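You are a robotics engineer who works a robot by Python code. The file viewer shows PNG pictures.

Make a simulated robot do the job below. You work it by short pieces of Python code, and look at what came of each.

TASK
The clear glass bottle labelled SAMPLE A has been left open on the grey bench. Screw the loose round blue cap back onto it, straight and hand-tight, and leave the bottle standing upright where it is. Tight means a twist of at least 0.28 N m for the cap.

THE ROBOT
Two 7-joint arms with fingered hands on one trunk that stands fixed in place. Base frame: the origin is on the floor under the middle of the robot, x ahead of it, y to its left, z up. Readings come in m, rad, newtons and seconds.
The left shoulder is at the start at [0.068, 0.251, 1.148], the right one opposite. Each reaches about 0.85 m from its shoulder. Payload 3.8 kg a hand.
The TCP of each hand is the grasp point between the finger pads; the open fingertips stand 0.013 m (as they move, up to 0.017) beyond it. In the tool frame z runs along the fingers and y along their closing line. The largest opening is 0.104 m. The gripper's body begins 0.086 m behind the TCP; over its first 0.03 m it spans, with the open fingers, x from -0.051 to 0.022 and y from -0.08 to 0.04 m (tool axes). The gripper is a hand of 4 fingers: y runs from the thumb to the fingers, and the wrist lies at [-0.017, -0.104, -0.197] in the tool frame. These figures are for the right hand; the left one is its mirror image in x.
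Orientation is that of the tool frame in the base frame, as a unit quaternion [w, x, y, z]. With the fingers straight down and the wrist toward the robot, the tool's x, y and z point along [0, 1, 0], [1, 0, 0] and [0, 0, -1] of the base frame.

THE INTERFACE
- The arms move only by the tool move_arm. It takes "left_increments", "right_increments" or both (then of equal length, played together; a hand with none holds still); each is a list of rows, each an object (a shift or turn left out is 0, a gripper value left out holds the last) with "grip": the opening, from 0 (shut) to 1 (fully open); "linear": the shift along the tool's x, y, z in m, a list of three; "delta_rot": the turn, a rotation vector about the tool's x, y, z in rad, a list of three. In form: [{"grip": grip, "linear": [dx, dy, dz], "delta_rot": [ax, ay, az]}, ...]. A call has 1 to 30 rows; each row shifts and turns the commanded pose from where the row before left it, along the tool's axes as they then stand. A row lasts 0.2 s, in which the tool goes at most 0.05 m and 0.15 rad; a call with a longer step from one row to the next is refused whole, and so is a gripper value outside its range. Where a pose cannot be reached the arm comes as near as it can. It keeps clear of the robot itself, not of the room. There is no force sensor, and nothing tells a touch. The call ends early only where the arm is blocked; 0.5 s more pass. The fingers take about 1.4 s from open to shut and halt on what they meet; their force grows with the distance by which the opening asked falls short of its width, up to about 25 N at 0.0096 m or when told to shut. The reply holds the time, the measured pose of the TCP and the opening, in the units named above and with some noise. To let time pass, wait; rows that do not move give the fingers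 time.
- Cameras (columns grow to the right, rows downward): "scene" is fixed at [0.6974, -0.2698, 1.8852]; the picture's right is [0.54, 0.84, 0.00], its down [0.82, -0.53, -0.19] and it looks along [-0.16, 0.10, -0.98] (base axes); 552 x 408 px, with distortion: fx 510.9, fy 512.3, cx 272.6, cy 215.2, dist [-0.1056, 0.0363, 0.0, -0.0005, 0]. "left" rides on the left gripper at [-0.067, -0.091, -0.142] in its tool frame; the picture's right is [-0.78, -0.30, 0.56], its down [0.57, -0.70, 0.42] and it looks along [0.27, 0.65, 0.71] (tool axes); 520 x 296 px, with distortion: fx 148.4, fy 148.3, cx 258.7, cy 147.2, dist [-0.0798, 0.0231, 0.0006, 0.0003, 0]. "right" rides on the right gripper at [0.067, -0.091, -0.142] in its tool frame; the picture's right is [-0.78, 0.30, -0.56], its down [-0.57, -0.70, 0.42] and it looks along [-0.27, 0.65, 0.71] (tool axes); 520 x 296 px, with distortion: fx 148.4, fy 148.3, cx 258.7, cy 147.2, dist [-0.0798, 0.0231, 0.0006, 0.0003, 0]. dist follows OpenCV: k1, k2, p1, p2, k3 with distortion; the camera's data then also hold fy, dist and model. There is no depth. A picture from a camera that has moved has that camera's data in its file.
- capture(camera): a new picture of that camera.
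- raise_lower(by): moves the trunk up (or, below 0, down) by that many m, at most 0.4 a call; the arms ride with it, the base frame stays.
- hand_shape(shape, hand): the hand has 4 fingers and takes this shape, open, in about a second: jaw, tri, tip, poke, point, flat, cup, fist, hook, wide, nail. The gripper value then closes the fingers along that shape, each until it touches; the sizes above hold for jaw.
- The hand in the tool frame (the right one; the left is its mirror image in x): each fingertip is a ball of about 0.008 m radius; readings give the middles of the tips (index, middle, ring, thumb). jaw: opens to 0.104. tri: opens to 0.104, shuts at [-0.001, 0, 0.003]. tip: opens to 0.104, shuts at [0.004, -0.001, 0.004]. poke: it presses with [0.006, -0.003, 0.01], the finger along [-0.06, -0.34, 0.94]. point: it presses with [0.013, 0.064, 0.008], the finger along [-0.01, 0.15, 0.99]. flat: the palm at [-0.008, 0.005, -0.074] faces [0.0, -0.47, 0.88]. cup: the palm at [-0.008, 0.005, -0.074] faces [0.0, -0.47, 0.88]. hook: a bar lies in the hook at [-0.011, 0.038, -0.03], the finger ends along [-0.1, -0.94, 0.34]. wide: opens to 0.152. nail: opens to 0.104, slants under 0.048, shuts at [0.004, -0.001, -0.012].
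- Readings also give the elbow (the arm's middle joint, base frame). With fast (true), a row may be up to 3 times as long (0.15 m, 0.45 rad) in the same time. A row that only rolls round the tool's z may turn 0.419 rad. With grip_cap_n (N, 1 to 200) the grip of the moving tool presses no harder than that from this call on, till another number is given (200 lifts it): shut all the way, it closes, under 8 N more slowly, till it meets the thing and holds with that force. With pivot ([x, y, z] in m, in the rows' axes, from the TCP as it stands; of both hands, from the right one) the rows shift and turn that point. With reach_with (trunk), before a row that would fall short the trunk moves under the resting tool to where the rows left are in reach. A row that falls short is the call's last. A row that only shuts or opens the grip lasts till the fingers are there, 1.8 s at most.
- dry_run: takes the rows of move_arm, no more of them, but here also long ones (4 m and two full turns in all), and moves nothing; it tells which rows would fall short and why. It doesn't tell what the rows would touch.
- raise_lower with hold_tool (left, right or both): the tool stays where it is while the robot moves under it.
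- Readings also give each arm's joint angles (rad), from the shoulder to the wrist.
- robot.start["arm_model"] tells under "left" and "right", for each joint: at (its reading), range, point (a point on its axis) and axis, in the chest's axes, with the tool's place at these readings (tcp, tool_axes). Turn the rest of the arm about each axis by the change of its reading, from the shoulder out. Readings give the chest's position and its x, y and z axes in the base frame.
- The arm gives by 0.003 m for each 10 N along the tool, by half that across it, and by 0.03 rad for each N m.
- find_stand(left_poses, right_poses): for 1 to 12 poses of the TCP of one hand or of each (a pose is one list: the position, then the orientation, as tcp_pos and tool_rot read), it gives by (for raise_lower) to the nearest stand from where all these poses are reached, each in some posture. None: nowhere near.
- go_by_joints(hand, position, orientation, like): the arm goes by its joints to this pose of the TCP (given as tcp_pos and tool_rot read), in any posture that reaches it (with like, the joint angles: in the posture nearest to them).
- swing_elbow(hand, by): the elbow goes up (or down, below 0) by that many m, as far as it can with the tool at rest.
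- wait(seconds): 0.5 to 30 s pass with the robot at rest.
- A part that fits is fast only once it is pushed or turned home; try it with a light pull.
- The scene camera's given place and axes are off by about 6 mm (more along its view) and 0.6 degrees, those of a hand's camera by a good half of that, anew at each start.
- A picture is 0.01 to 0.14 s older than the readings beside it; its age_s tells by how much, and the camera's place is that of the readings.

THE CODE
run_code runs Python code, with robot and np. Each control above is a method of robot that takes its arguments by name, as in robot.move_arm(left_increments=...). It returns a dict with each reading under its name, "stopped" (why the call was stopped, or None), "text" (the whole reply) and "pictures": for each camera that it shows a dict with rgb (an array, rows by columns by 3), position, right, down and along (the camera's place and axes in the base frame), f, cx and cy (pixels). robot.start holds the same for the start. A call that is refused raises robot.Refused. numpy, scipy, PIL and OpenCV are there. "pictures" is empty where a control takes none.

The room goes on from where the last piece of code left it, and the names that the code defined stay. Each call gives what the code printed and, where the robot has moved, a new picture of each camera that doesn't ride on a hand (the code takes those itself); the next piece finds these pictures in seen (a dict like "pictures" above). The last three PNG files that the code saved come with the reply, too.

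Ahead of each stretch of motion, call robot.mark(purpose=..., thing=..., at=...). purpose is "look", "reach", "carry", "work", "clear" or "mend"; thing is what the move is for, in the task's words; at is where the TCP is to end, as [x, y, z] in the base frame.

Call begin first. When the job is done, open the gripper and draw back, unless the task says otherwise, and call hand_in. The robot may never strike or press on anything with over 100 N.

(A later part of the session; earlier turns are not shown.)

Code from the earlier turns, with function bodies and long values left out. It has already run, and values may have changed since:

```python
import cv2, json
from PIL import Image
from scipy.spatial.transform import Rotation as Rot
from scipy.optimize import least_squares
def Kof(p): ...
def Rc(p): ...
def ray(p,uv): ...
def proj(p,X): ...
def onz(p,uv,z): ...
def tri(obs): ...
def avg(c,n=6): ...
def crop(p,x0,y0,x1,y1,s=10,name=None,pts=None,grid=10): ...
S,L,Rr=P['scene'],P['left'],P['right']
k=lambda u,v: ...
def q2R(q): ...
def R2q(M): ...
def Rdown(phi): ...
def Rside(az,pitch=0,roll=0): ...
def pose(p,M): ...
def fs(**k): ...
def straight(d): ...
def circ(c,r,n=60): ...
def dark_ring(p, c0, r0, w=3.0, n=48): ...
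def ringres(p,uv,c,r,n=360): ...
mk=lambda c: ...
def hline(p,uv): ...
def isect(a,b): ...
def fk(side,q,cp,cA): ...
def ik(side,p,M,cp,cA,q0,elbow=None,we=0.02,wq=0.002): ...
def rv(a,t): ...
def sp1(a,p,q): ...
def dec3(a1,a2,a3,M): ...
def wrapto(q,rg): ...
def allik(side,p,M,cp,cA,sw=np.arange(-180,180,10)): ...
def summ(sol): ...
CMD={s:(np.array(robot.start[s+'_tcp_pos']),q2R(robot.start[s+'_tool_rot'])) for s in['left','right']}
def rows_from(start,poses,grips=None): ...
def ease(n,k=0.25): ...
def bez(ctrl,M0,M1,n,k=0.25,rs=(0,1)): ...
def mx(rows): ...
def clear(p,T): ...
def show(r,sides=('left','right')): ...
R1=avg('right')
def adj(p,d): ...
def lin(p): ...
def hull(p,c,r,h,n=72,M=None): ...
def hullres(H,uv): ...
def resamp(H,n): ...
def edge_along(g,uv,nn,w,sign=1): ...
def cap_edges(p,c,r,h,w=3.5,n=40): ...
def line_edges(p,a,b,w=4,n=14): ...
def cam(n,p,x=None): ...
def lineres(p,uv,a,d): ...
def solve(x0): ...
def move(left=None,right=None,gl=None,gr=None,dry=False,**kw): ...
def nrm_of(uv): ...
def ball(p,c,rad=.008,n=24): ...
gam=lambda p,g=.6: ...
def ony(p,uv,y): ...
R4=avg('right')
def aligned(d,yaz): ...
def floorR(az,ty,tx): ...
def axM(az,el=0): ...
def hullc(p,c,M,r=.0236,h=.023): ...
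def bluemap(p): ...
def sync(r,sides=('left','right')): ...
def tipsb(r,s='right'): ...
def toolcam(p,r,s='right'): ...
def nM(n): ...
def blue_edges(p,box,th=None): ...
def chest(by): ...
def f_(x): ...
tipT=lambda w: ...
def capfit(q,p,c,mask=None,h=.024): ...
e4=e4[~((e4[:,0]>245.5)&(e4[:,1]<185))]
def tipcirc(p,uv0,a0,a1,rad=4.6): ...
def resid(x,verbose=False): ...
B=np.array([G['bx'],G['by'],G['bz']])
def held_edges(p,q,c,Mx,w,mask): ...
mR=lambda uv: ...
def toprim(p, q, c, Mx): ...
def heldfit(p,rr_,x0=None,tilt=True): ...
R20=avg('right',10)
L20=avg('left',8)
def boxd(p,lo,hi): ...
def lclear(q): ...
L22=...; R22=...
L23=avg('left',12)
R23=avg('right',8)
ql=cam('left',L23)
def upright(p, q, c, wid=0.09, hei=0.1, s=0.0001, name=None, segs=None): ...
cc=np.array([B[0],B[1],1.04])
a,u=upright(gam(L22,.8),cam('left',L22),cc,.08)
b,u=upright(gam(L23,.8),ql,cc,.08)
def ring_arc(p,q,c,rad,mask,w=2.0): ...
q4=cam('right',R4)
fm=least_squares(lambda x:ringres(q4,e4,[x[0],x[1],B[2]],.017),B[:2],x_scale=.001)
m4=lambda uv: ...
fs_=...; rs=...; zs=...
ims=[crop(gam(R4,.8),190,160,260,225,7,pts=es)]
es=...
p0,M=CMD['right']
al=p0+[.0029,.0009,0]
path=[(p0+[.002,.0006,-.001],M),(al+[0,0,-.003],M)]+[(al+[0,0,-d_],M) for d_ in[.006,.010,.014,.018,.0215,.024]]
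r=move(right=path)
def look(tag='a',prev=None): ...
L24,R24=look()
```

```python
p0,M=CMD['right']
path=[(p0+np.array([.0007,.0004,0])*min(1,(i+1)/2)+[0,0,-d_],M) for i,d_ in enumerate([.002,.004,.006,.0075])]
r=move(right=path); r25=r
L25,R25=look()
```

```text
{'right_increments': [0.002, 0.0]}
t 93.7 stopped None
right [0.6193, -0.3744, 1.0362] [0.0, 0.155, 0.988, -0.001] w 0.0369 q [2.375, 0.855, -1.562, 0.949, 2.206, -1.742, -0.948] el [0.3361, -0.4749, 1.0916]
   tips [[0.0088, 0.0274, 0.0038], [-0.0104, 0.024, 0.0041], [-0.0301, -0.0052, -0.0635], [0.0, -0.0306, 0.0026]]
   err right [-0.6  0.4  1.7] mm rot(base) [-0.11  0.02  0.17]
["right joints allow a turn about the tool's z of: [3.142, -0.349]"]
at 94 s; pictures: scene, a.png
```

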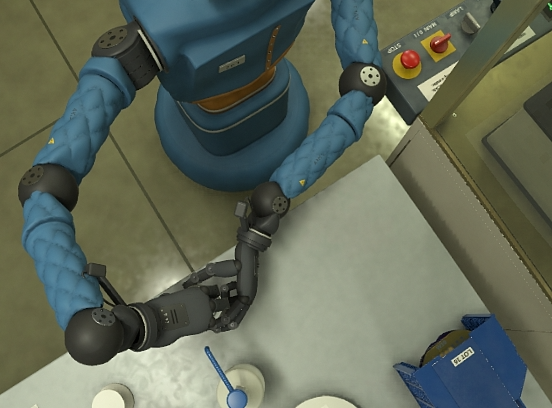

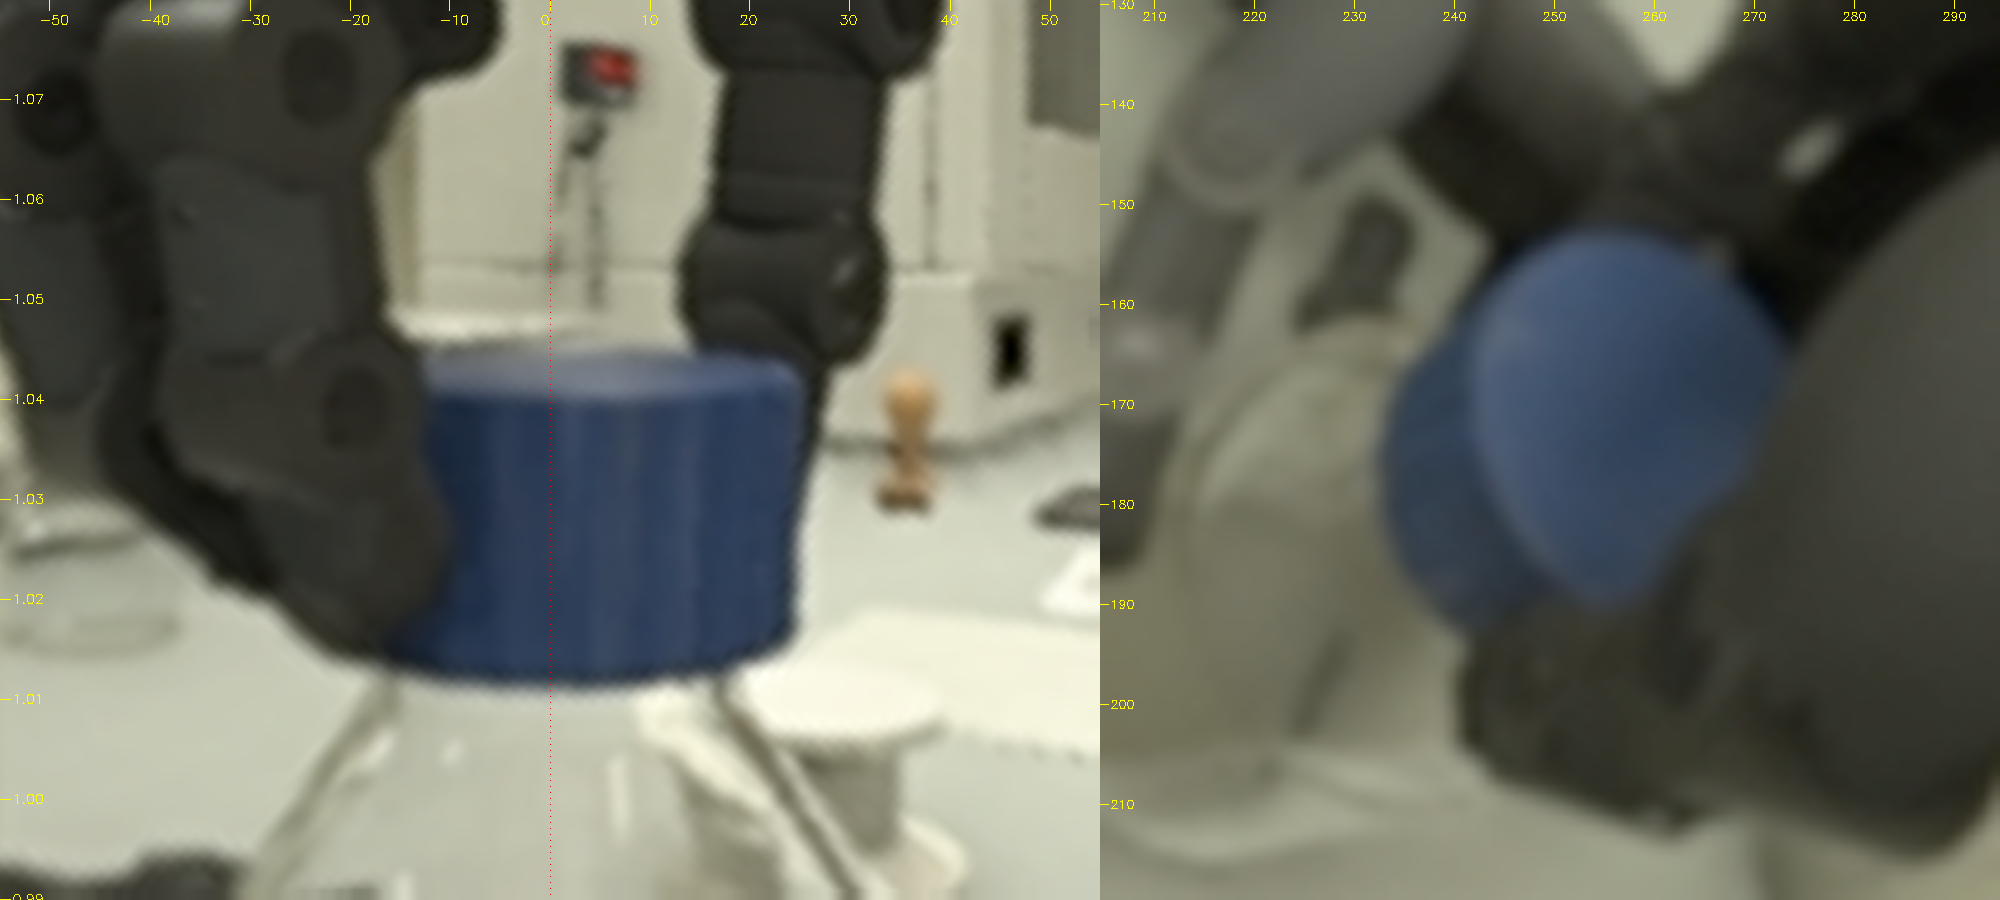

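```python
Image.fromarray(np.hstack([crop(gam(R4,.8),285,170,335,220,12),crop(gam(L20,.8),405,0,455,50,12)])).save('a.png')
a,_=upright(gam(L25,.55),cam('left',L25),np.array([B[0],B[1],1.06]),.16,.10,s=.000125,name='b.png')
obs=[(cam('scene',S),[206.5,348.2]),(cam('left',L),[422.3,50.5]),(cam('right',R1),[313.0,208.3])]
SP,e=tri(obs); print(SP.tolist(),e,np.linalg.norm((SP-B)[:2]),proj(cam('right',R4),SP),proj(cam('left',L20),SP))
print('scene tip edge',onz(cam('scene',S),[204.9,346.0],SP[2])*1000, np.linalg.norm((onz(cam('scene',S),[204.9,346.0],SP[2])-onz(cam('scene',S),[193.6,304.4],B[2]))[:2]))
```

```text
[0.6892, -0.3899, 1.0693] [array([-0.1,  0.1]), array([0. , 0.4]), array([ 0.3, -0.2])] 0.07380837287936935 [300.292 190.534] [432.772  20.678]
scene tip edge [ 684.95  -390.067 1069.3  ] 0.0694179925463249
at 94 s; pictures: a.png, b.png
```

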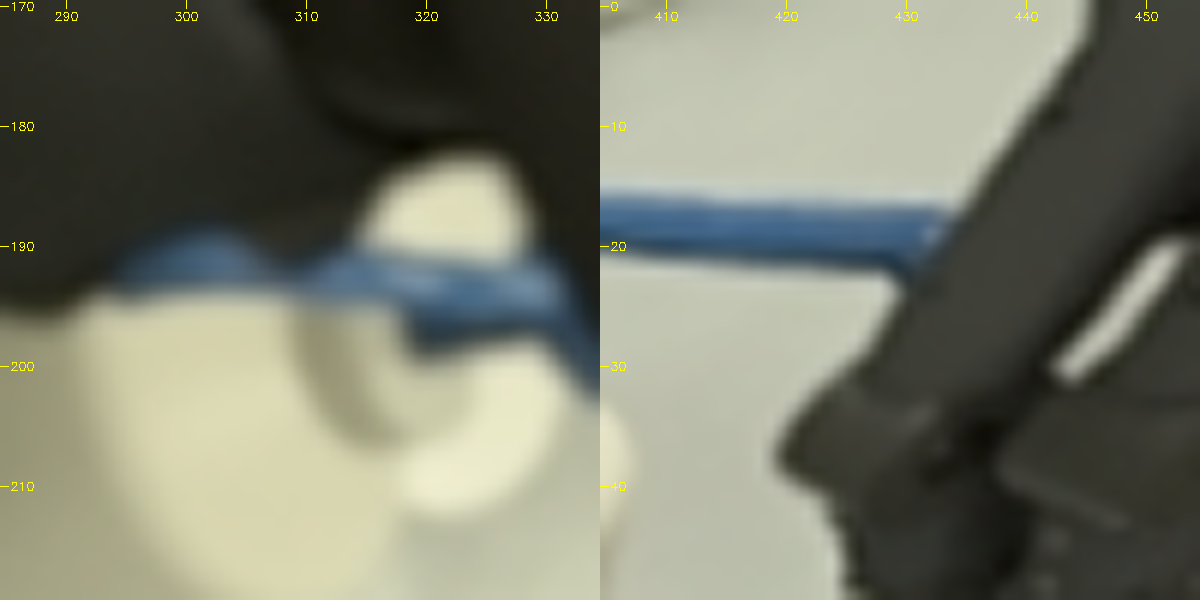

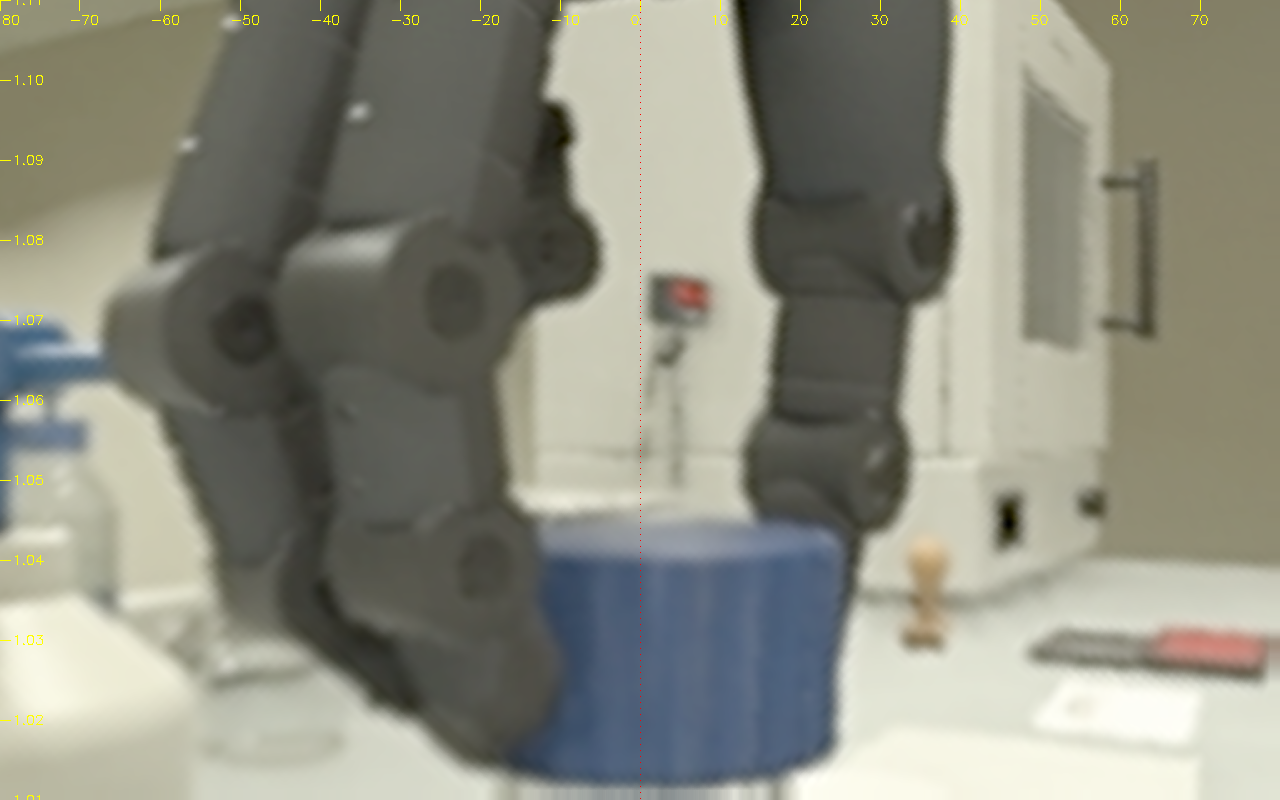

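```python
p0,M=CMD['right']; off=np.array([.0018,-.0007,0]); A=p0+M@off; print('axis (command frame)',A)
def turn(A,off,phi0,phi1,dz,n,k=.15):
    out=[]
    for s in ease(n,k):
        Mx=Rdown(phi0+(phi1-phi0)*s); out.append((A+[0,0,dz*s]-Mx@off,Mx))
    return out
path=turn(A,off,72,-78,-.0012,22)
t=robot.dry_run(right_increments=rows_from(CMD['right'],path))['text']; print(t)
if t.startswith('every'):
    robot.mark(purpose='work',thing='screw the blue cap onto the bottle',at=path[-1][0].tolist())
    r=move(right=path,grip_cap_n=11); show(r,['left']); r26=r; A=A+[0,0,-.0012]
    L26,R26=look()
```

```text
axis (command frame) [ 0.618 -0.375  1.034]
every row is in reach
right fingertips at the last pose, as now bent (base frame): [[0.631, -0.4, 1.03], [0.611, -0.402, 1.03], [0.586, -0.377, 1.097], [0.611, -0.346, 1.031]]
{'right_increments': [0.0, 0.133]}
t 98.5 stopped None
right [0.6163, -0.375, 1.0351] [0.003, 0.995, 0.101, 0.003] w 0.0373 q [2.662, 0.681, -1.991, 1.417, 1.491, -2.004, 1.826] el [0.3288, -0.4311, 1.1572]
   tips [[0.0085, 0.0253, 0.0044], [-0.0104, 0.024, 0.0041], [-0.03, -0.0032, -0.0642], [-0.0009, -0.03, 0.0034]]
   err right [-0.1  0.9  1.8] mm rot(base) [-0.31 -0.38 -0.41]
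["right joints allow a turn about the tool's z of: [0.524, -2.967]"]
t 98.5 stopped None
left [0.6173, -0.3745, 0.9676] [0.433, 0.565, 0.517, -0.475] w 0.0631 q [1.81, -0.351, -1.429, 0.979, 0.51, -0.391, 2.389] el [0.4244, 0.1121, 0.9622]
   tips [[-0.0091, 0.0375, 0.0043], [0.0103, 0.0388, 0.0048], [0.0302, -0.0054, -0.0638], [0.0009, -0.0395, 0.0026]]
at 99 s; pictures: scene, a.png
```

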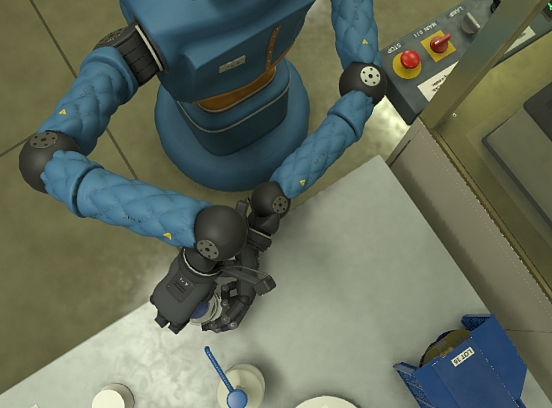

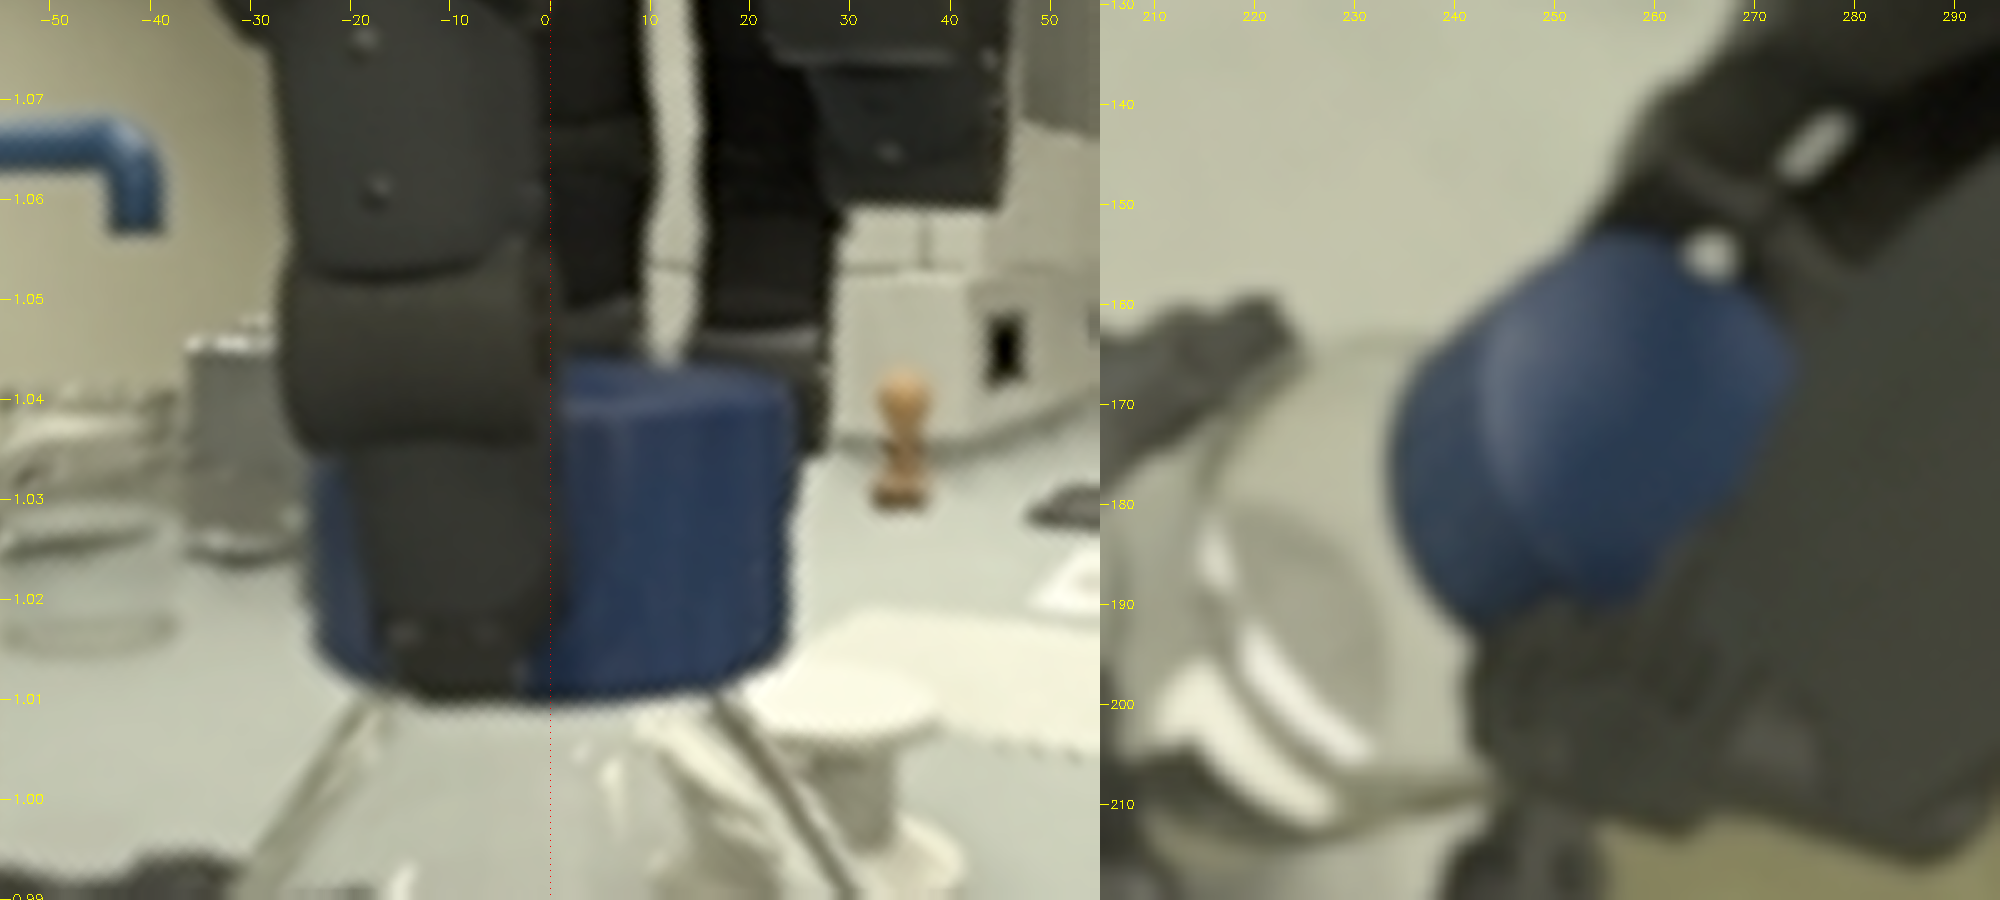

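```python
def capz(Lp):
    q=cam('left',Lp); im,u_=upright(Lp,q,np.array([B[0],B[1],1.035]),.11,.09); im=im.astype(np.float32); out=[]
    for mm in[3,6,9,12]:
        col=im[:,550+mm*10-10:550+mm*10+10].mean((1,2))[560:760]; d=np.gradient(cv2.GaussianBlur(col[None],(0,0),4)[0]); i=d.argmax(); out.append((1.08-(560+i)*.0001)*1000)
    return np.round(out,1)
print('near lower edge',capz(L25),capz(L26))
A2=A+[-.0005,.0001,.0025]; off2=np.array([.0005,-.0005,0]); away=np.array([-.98,.19,0])
p0,M=CMD['right']; path=[(p0,M),(A2-M@off2,M)]; gr=[.52,.52]
for s in ease(21,.1):
    ph=-78+158*s; Mx=Rdown(ph); path.append((A2-Mx@off2+away*.003*np.exp(-((ph+5)/35)**2),Mx)); gr.append(None)
path+=[path[-1]]*2; gr+=[0,0]
st2=turn(A2,off2,80,-78,-.0024,23)
t=robot.dry_run(right_increments=rows_from(CMD['right'],path,gr))['text']; print(t,mx(rows_from(CMD['right'],path)))
if t.startswith('every'):
    robot.mark(purpose='work',thing='screw the blue cap onto the bottle (regrip)',at=path[-1][0].tolist())
    r=move(right=path,gr=gr,grip_cap_n=14); r27=r
    L27,R27=look(); print(capz(L27))
```

```text
near lower edge [1010.9 1011.1 1011.2 1011.7] [1009.3 1009.5 1009.8 1010.1]
every row is in reach
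right fingertips at the last pose, as now bent (base frame): [[0.614, -0.347, 1.032], [0.634, -0.353, 1.032], [0.647, -0.383, 1.1], [0.614, -0.404, 1.033]] (np.float64(0.0026651779304300433), np.float64(0.14138189595012673))
{'right_increments': [0.003, 0.141]}
t 105.6 stopped None
right [0.6193, -0.3746, 1.0368] [0.0, 0.088, 0.996, 0.002] w 0.0388 q [2.323, 0.799, -1.508, 0.843, 2.204, -1.836, -1.093] el [0.3506, -0.4621, 1.0937]
   tips [[0.0089, 0.0282, 0.0043], [-0.0119, 0.0255, 0.004], [-0.03, -0.0068, -0.0571], [0.0, -0.0288, 0.0033]]
   err right [ 1.3 -0.2  1. ] mm rot(base) [ 0.23 -0.02 -0.1 ]
["right joints allow a turn about the tool's z of: [3.316, -0.175]"]
[1009.  1009.2 1009.8 1010.1]
at 106 s; pictures: scene, a.png
```

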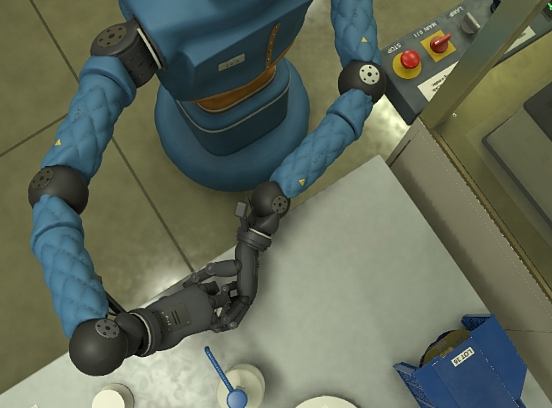

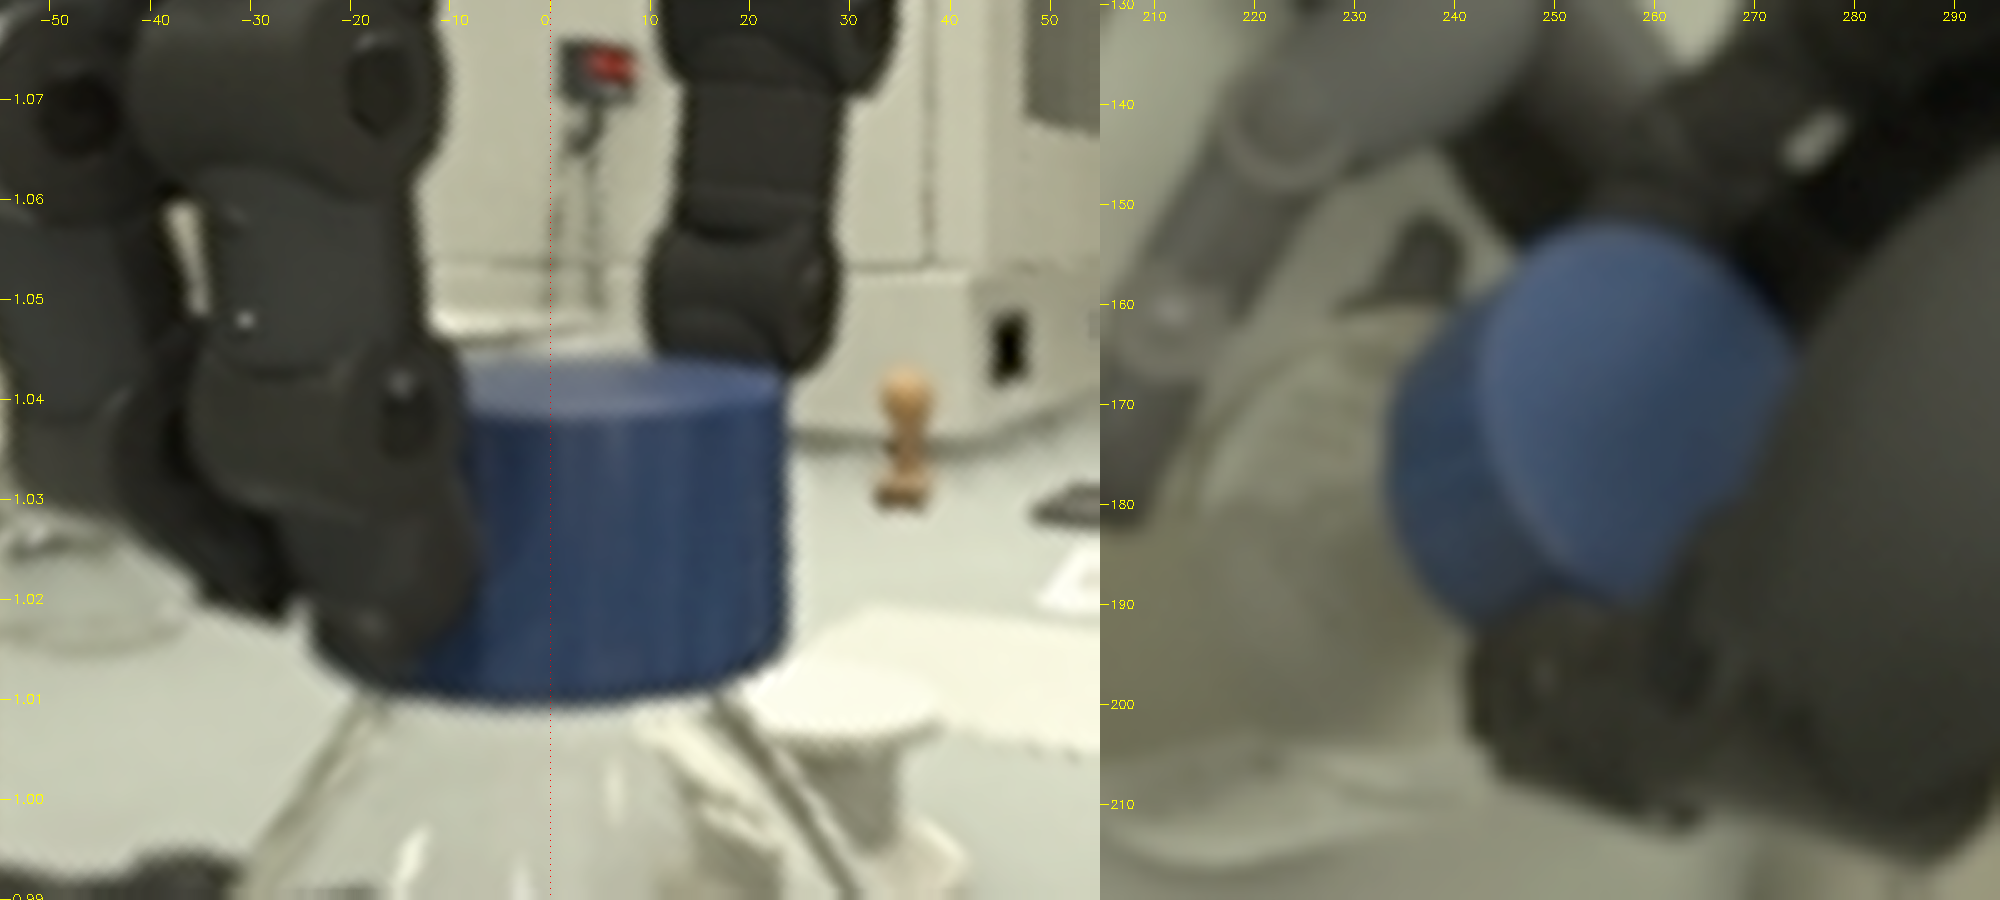

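```python
path=turn(A2,off2,80,-35,-.0022,17)
robot.mark(purpose='work',thing='screw the blue cap onto the bottle',at=path[-1][0].tolist())
r=move(right=path); show(r,['left']); r28=r; A3=A2+[0,0,-.0022]
L28,R28=look(); print(capz(L28))
Image.fromarray(np.hstack([crop(gam(L28,.7),190,120,320,250,6),crop(gam(R28,.7),170,120,300,250,6)])).save('b.png')
```

```text
{'right_increments': [0.0, 0.132]}
t 109.4 stopped None
right [0.6168, -0.3753, 1.0351] [0.002, 0.887, 0.462, 0.003] w 0.0371 q [2.628, 0.934, -1.831, 1.642, 1.408, -1.686, 1.197] el [0.2899, -0.4921, 1.1247]
   tips [[0.0087, 0.0279, 0.0034], [-0.0111, 0.024, 0.004], [-0.0295, -0.0037, -0.0647], [0.0, -0.0288, 0.0033]]
   err right [-0.8  0.2  1.5] mm rot(base) [-0.04 -0.41  0.03]
["right joints allow a turn about the tool's z of: [1.396, -2.269]"]
t 109.4 stopped None
left [0.617, -0.3747, 0.9676] [0.433, 0.564, 0.517, -0.476] w 0.0617 q [1.799, -0.353, -1.445, 0.965, 0.503, -0.374, 2.402] el [0.4224, 0.1103, 0.9656]
   tips [[-0.0103, 0.0394, 0.004], [0.0111, 0.0387, 0.0033], [0.0301, -0.0041, -0.064], [-0.0018, -0.0406, 0.0031]]
[1008.1 1008.3 1008.6 1009. ]
at 109 s; pictures: scene, a.png, b.png
```

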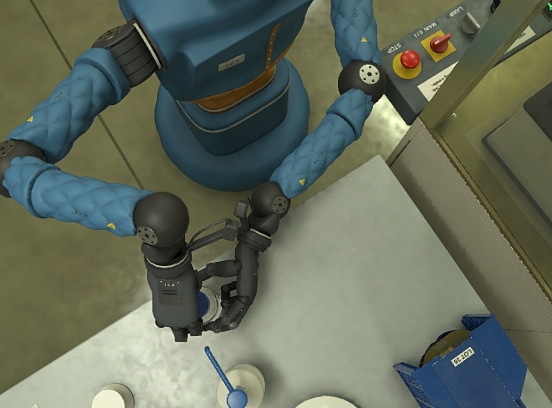

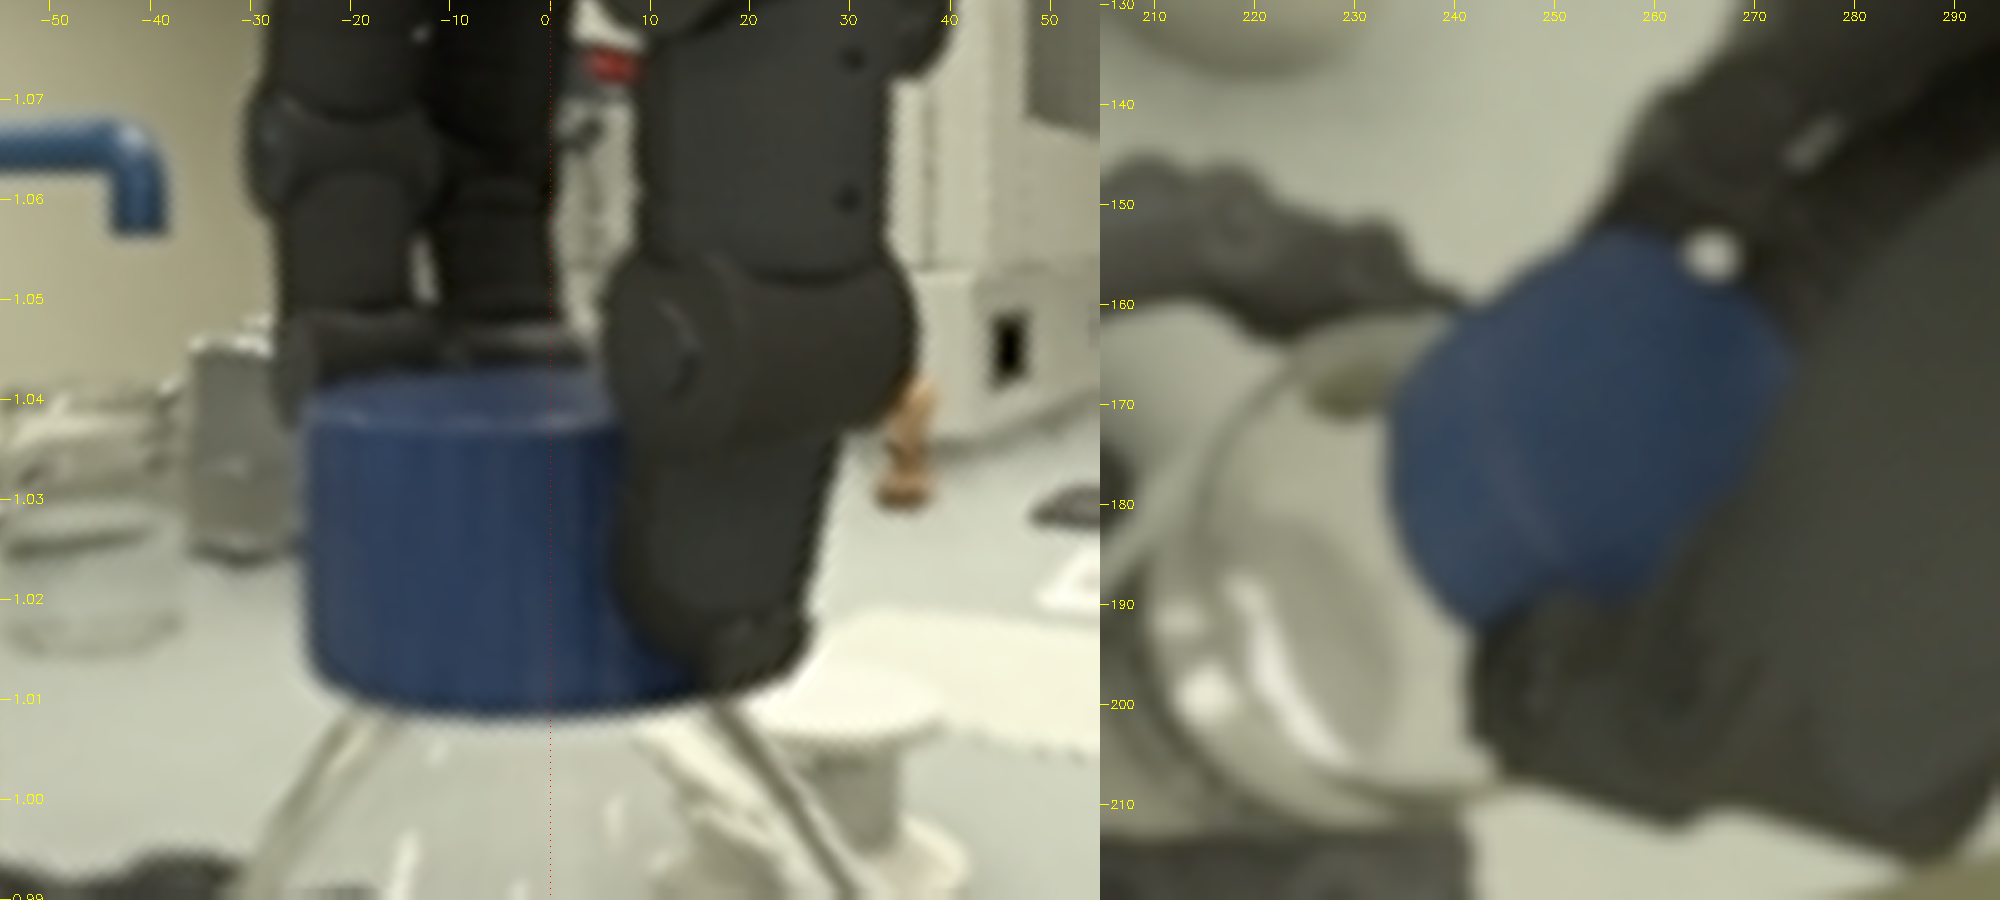

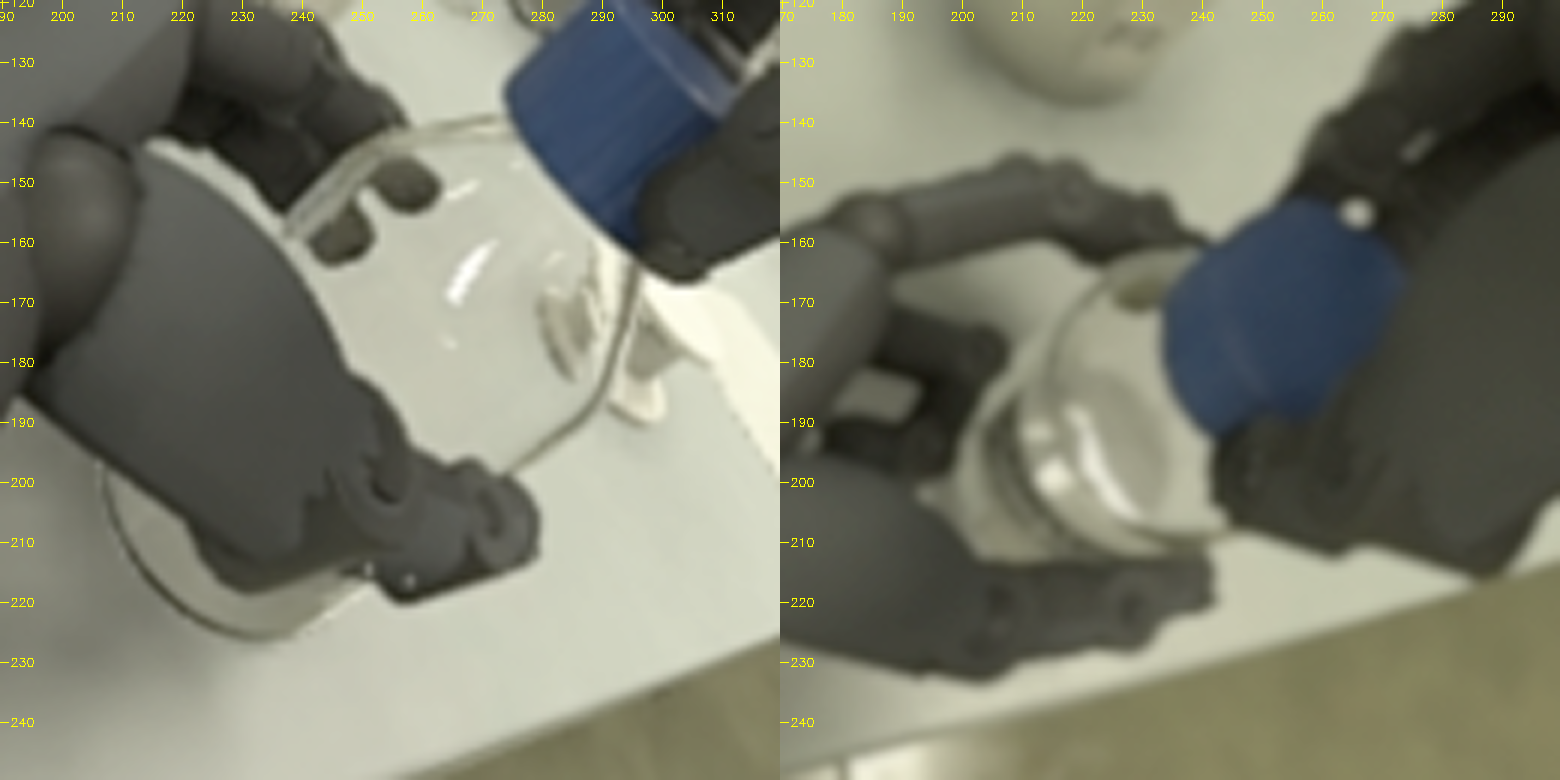

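```python
path=turn(A3,off2,-35,-85,-.0004,8)
robot.mark(purpose='work',thing='screw the blue cap onto the bottle',at=path[-1][0].tolist())
r=move(right=path); show(r,['left']); r29=r; A3=A3+[0,0,-.0004]
L29,R29=look(); print(capz(L29))
Image.fromarray(np.hstack([crop(gam(L29,.7),190,120,320,250,6),crop(gam(R29,.7),170,120,300,250,6)])).save('b.png')
```

```text
{'right_increments': [0.0, 0.122]}
t 111.2 stopped None
right [0.617, -0.3748, 1.034] [0.004, 0.999, 0.044, 0.001] w 0.0371 q [2.637, 0.639, -2.023, 1.363, 1.522, -2.032, 1.916] el [0.3352, -0.422, 1.1624]
   tips [[0.0087, 0.0279, 0.0034], [-0.0111, 0.024, 0.004], [-0.0295, -0.0037, -0.0647], [0.0, -0.0288, 0.0033]]
   err right [-0.   0.5  0.8] mm rot(base) [-0.45 -0.13  0.04]
["right joints allow a turn about the tool's z of: [0.524, -3.142]"]
t 111.2 stopped None
left [0.617, -0.3748, 0.9676] [0.433, 0.564, 0.517, -0.476] w 0.0623 q [1.798, -0.354, -1.445, 0.963, 0.503, -0.372, 2.402] el [0.4216, 0.1109, 0.9667]
   tips [[-0.0103, 0.0394, 0.004], [0.0111, 0.0387, 0.0033], [0.0301, -0.0041, -0.064], [0.0001, -0.0403, 0.0023]]
[1007.3 1007.6 1008.1 1008.3]
at 111 s; pictures: scene, a.png, b.png
```

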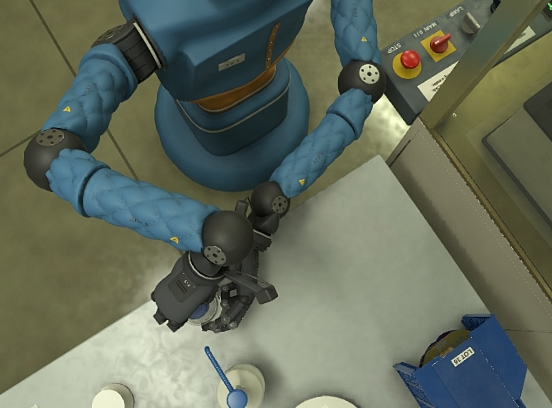

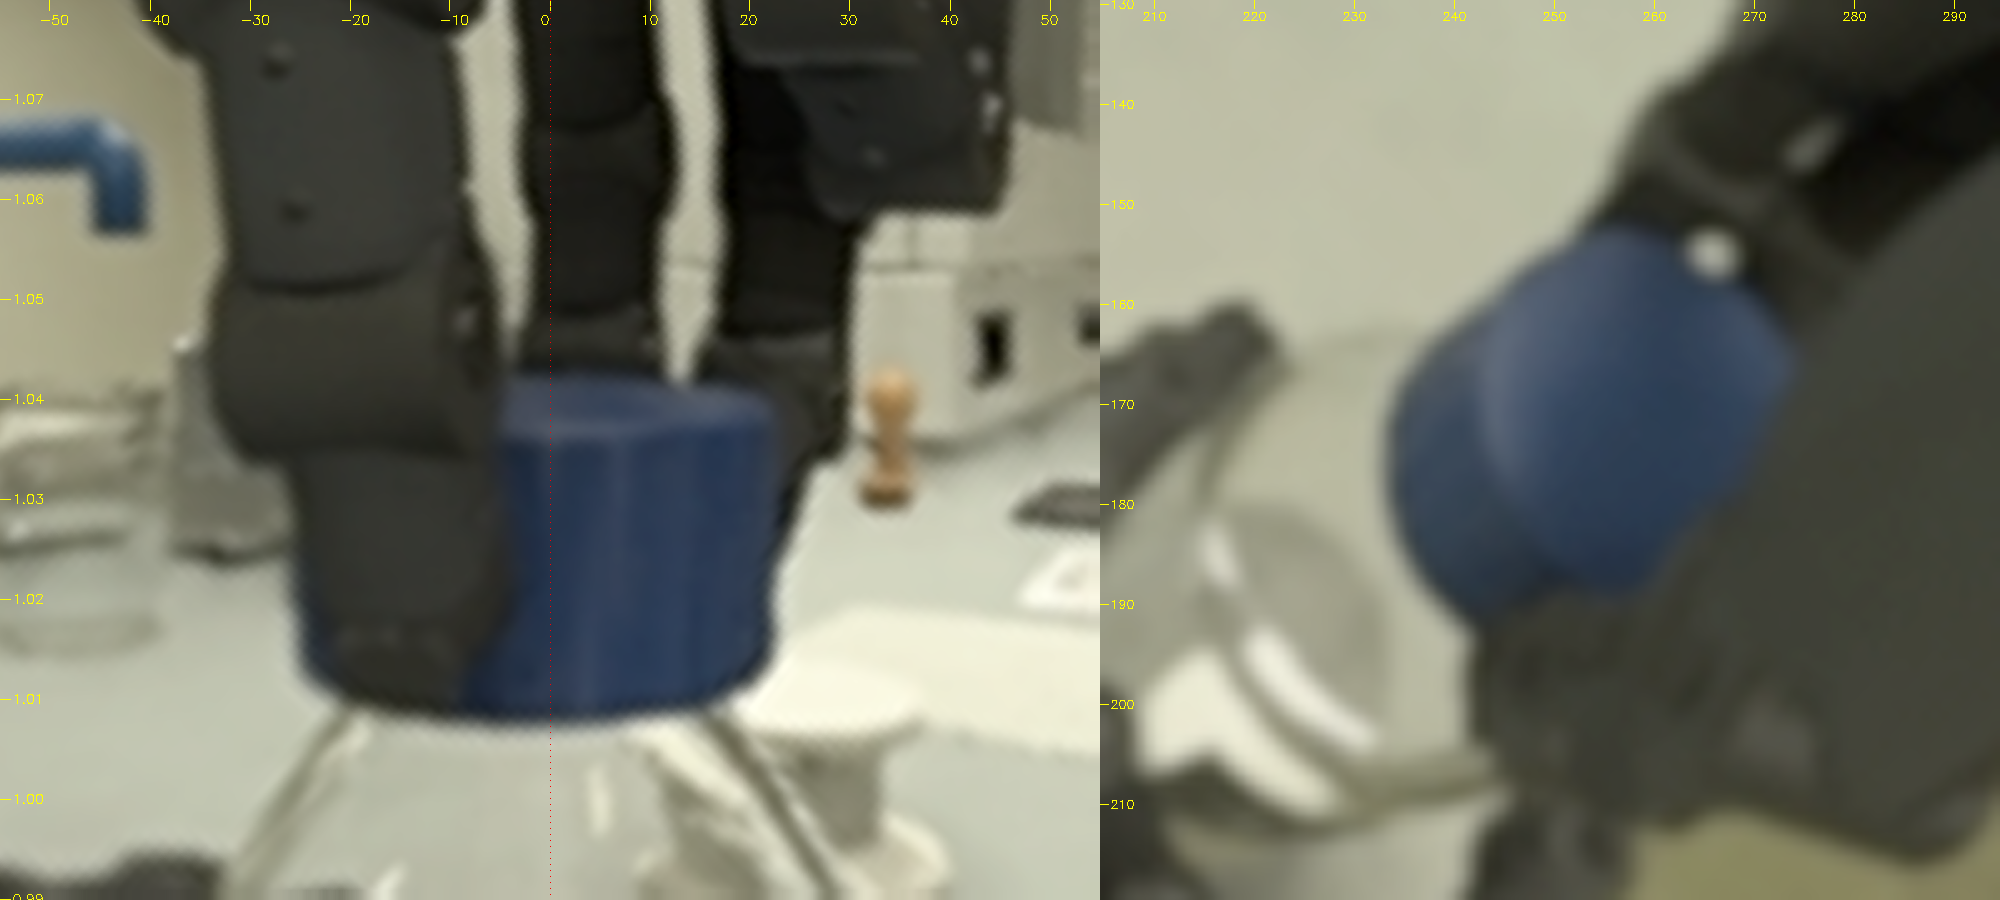

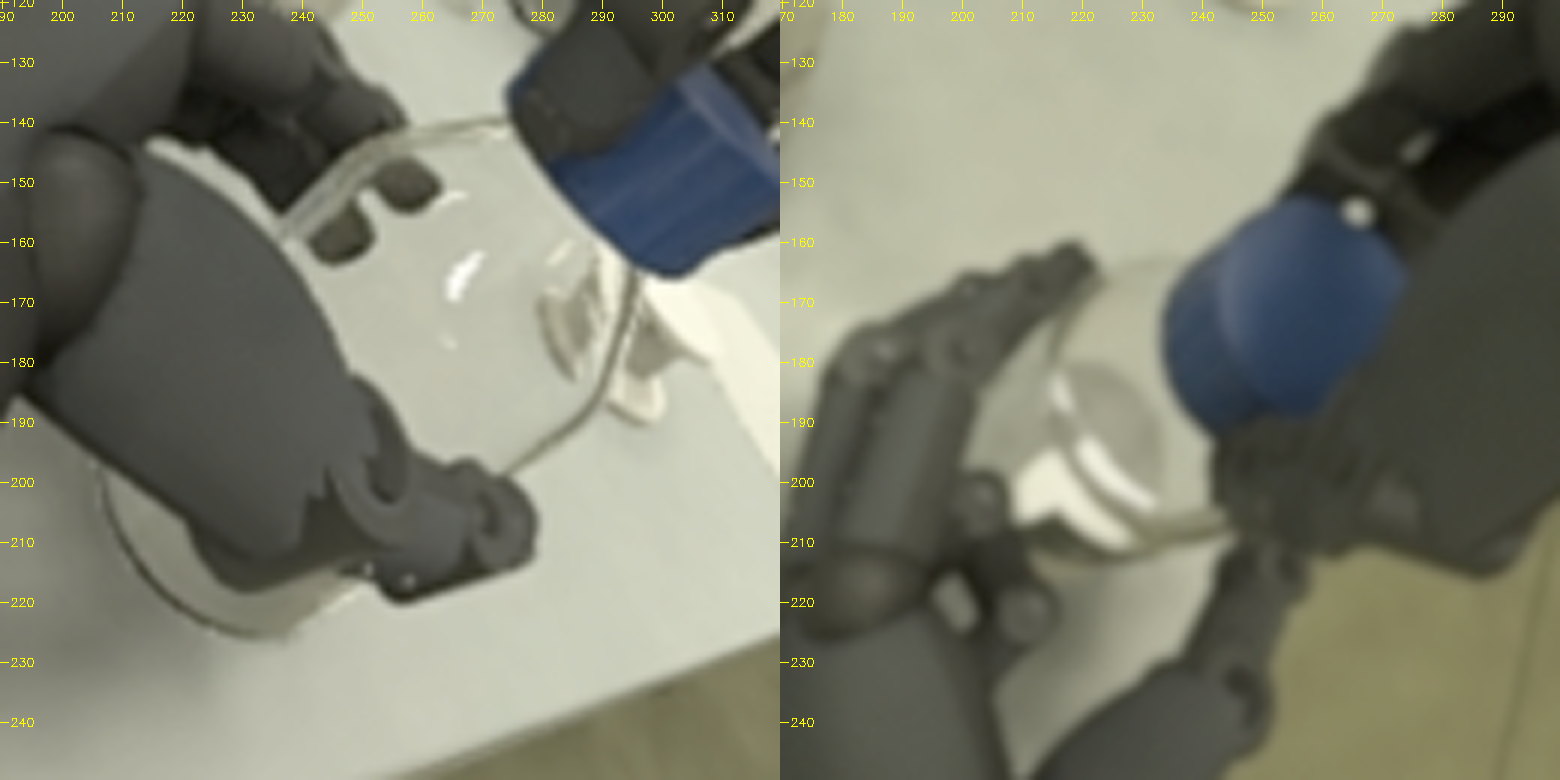

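```python
def camrot(ref,p,mask):
    g0=cv2.cvtColor(ref['rgb'],cv2.COLOR_RGB2GRAY); g1=cv2.cvtColor(p['rgb'],cv2.COLOR_RGB2GRAY)
    nz=lambda g:np.clip(128+2.5*(g.astype(np.float32)-cv2.GaussianBlur(g.astype(np.float32),(0,0),6)),0,255).astype(np.uint8); g0,g1=nz(g0),nz(g1)
    a=cv2.goodFeaturesToTrack(g0,300,.02,5,mask=mask); b,st,er=cv2.calcOpticalFlowPyrLK(g0,g1,a,None,winSize=(15,15),maxLevel=1)
    ok=(st[:,0]==1)&(er[:,0]<9); a=a[ok,0]; b=b[ok,0]; d0=ray(ref,a); d1=ray(ref,b)
    f=least_squares(lambda w:((Rot.from_rotvec(w).apply(d1)-d0)*148).ravel(),np.zeros(3),loss='cauchy',f_scale=.15)
    return np.degrees(f.x).round(2),int(ok.sum())
mk=np.zeros((296,520),np.uint8); mk[:105,:270]=255; mk[150:290,325:515]=255; mk[240:290,200:330]=255
crop(dict(L29,rgb=(L29['rgb']*(.55+.45*(mk[...,None]>0))).astype(np.uint8)),0,0,520,296,3,'b.png',grid=20)
for n,p in[('23',L23),('24',L24),('25',L25),('26',L26),('27',L27),('28',L28)]: print(n,camrot(L29,p,mk))
A4=A3+[0,0,.001]
p0,M=CMD['right']; path=[(p0,M),(A4-M@off2,M)]; gr=[.52,.52]
for s in ease(22,.1):
    ph=-85+160*s; Mx=Rdown(ph); path.append((A4-Mx@off2+away*.003*np.exp(-((ph+5)/35)**2),Mx)); gr.append(None)
path+=[path[-1]]*2; gr+=[0,0]
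t=robot.dry_run(right_increments=rows_from(CMD['right'],path,gr))['text']; print(t,mx(rows_from(CMD['right'],path)))
if t.startswith('every'):
    robot.mark(purpose='work',thing='screw the blue cap onto the bottle (regrip)',at=path[-1][0].tolist())
    r=move(right=path,gr=gr,grip_cap_n=16); r30=r
    L30,R30=look(); print(capz(dict(L29,rgb=L30['rgb'])),camrot(L29,L30,mk))
```

```text
23 (array([-0.07, -0.06,  0.13]), 76)
24 (array([-0.05, -0.06,  0.13]), 75)
25 (array([-0.05, -0.04,  0.12]), 73)
26 (array([-0.07, -0.01,  0.05]), 116)
27 (array([-0.01, -0.08,  0.17]), 66)
28 (array([-0.02, -0.  ,  0.04]), 138)
every row is in reach
right fingertips at the last pose, as now bent (base frame): [[0.617, -0.346, 1.031], [0.635, -0.353, 1.031], [0.646, -0.386, 1.1], [0.611, -0.403, 1.032]] (np.float64(0.0009999999999998899), np.float64(0.13676667335307333))
{'right_increments': [0.001, 0.137]}
t 118.9 stopped None
right [0.6182, -0.375, 1.0336] [-0.001, 0.133, 0.991, 0.0] w 0.0387 q [2.391, 0.846, -1.637, 0.929, 2.264, -1.74, -1.016] el [0.3365, -0.4726, 1.0972]
   tips [[0.0087, 0.0261, 0.0046], [-0.0112, 0.0262, 0.0037], [-0.0299, -0.0069, -0.0613], [-0.0011, -0.0298, 0.0031]]
   err right [ 0.1 -0.6 -0.6] mm rot(base) [ 0.01  0.11 -0.29]
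["right joints allow a turn about the tool's z of: [3.316, -0.349]"]
[1007.3 1007.6 1007.9 1008.2] (array([-0.02, -0.14,  0.01]), 71)
at 119 s; pictures: scene, b.png, a.png
```

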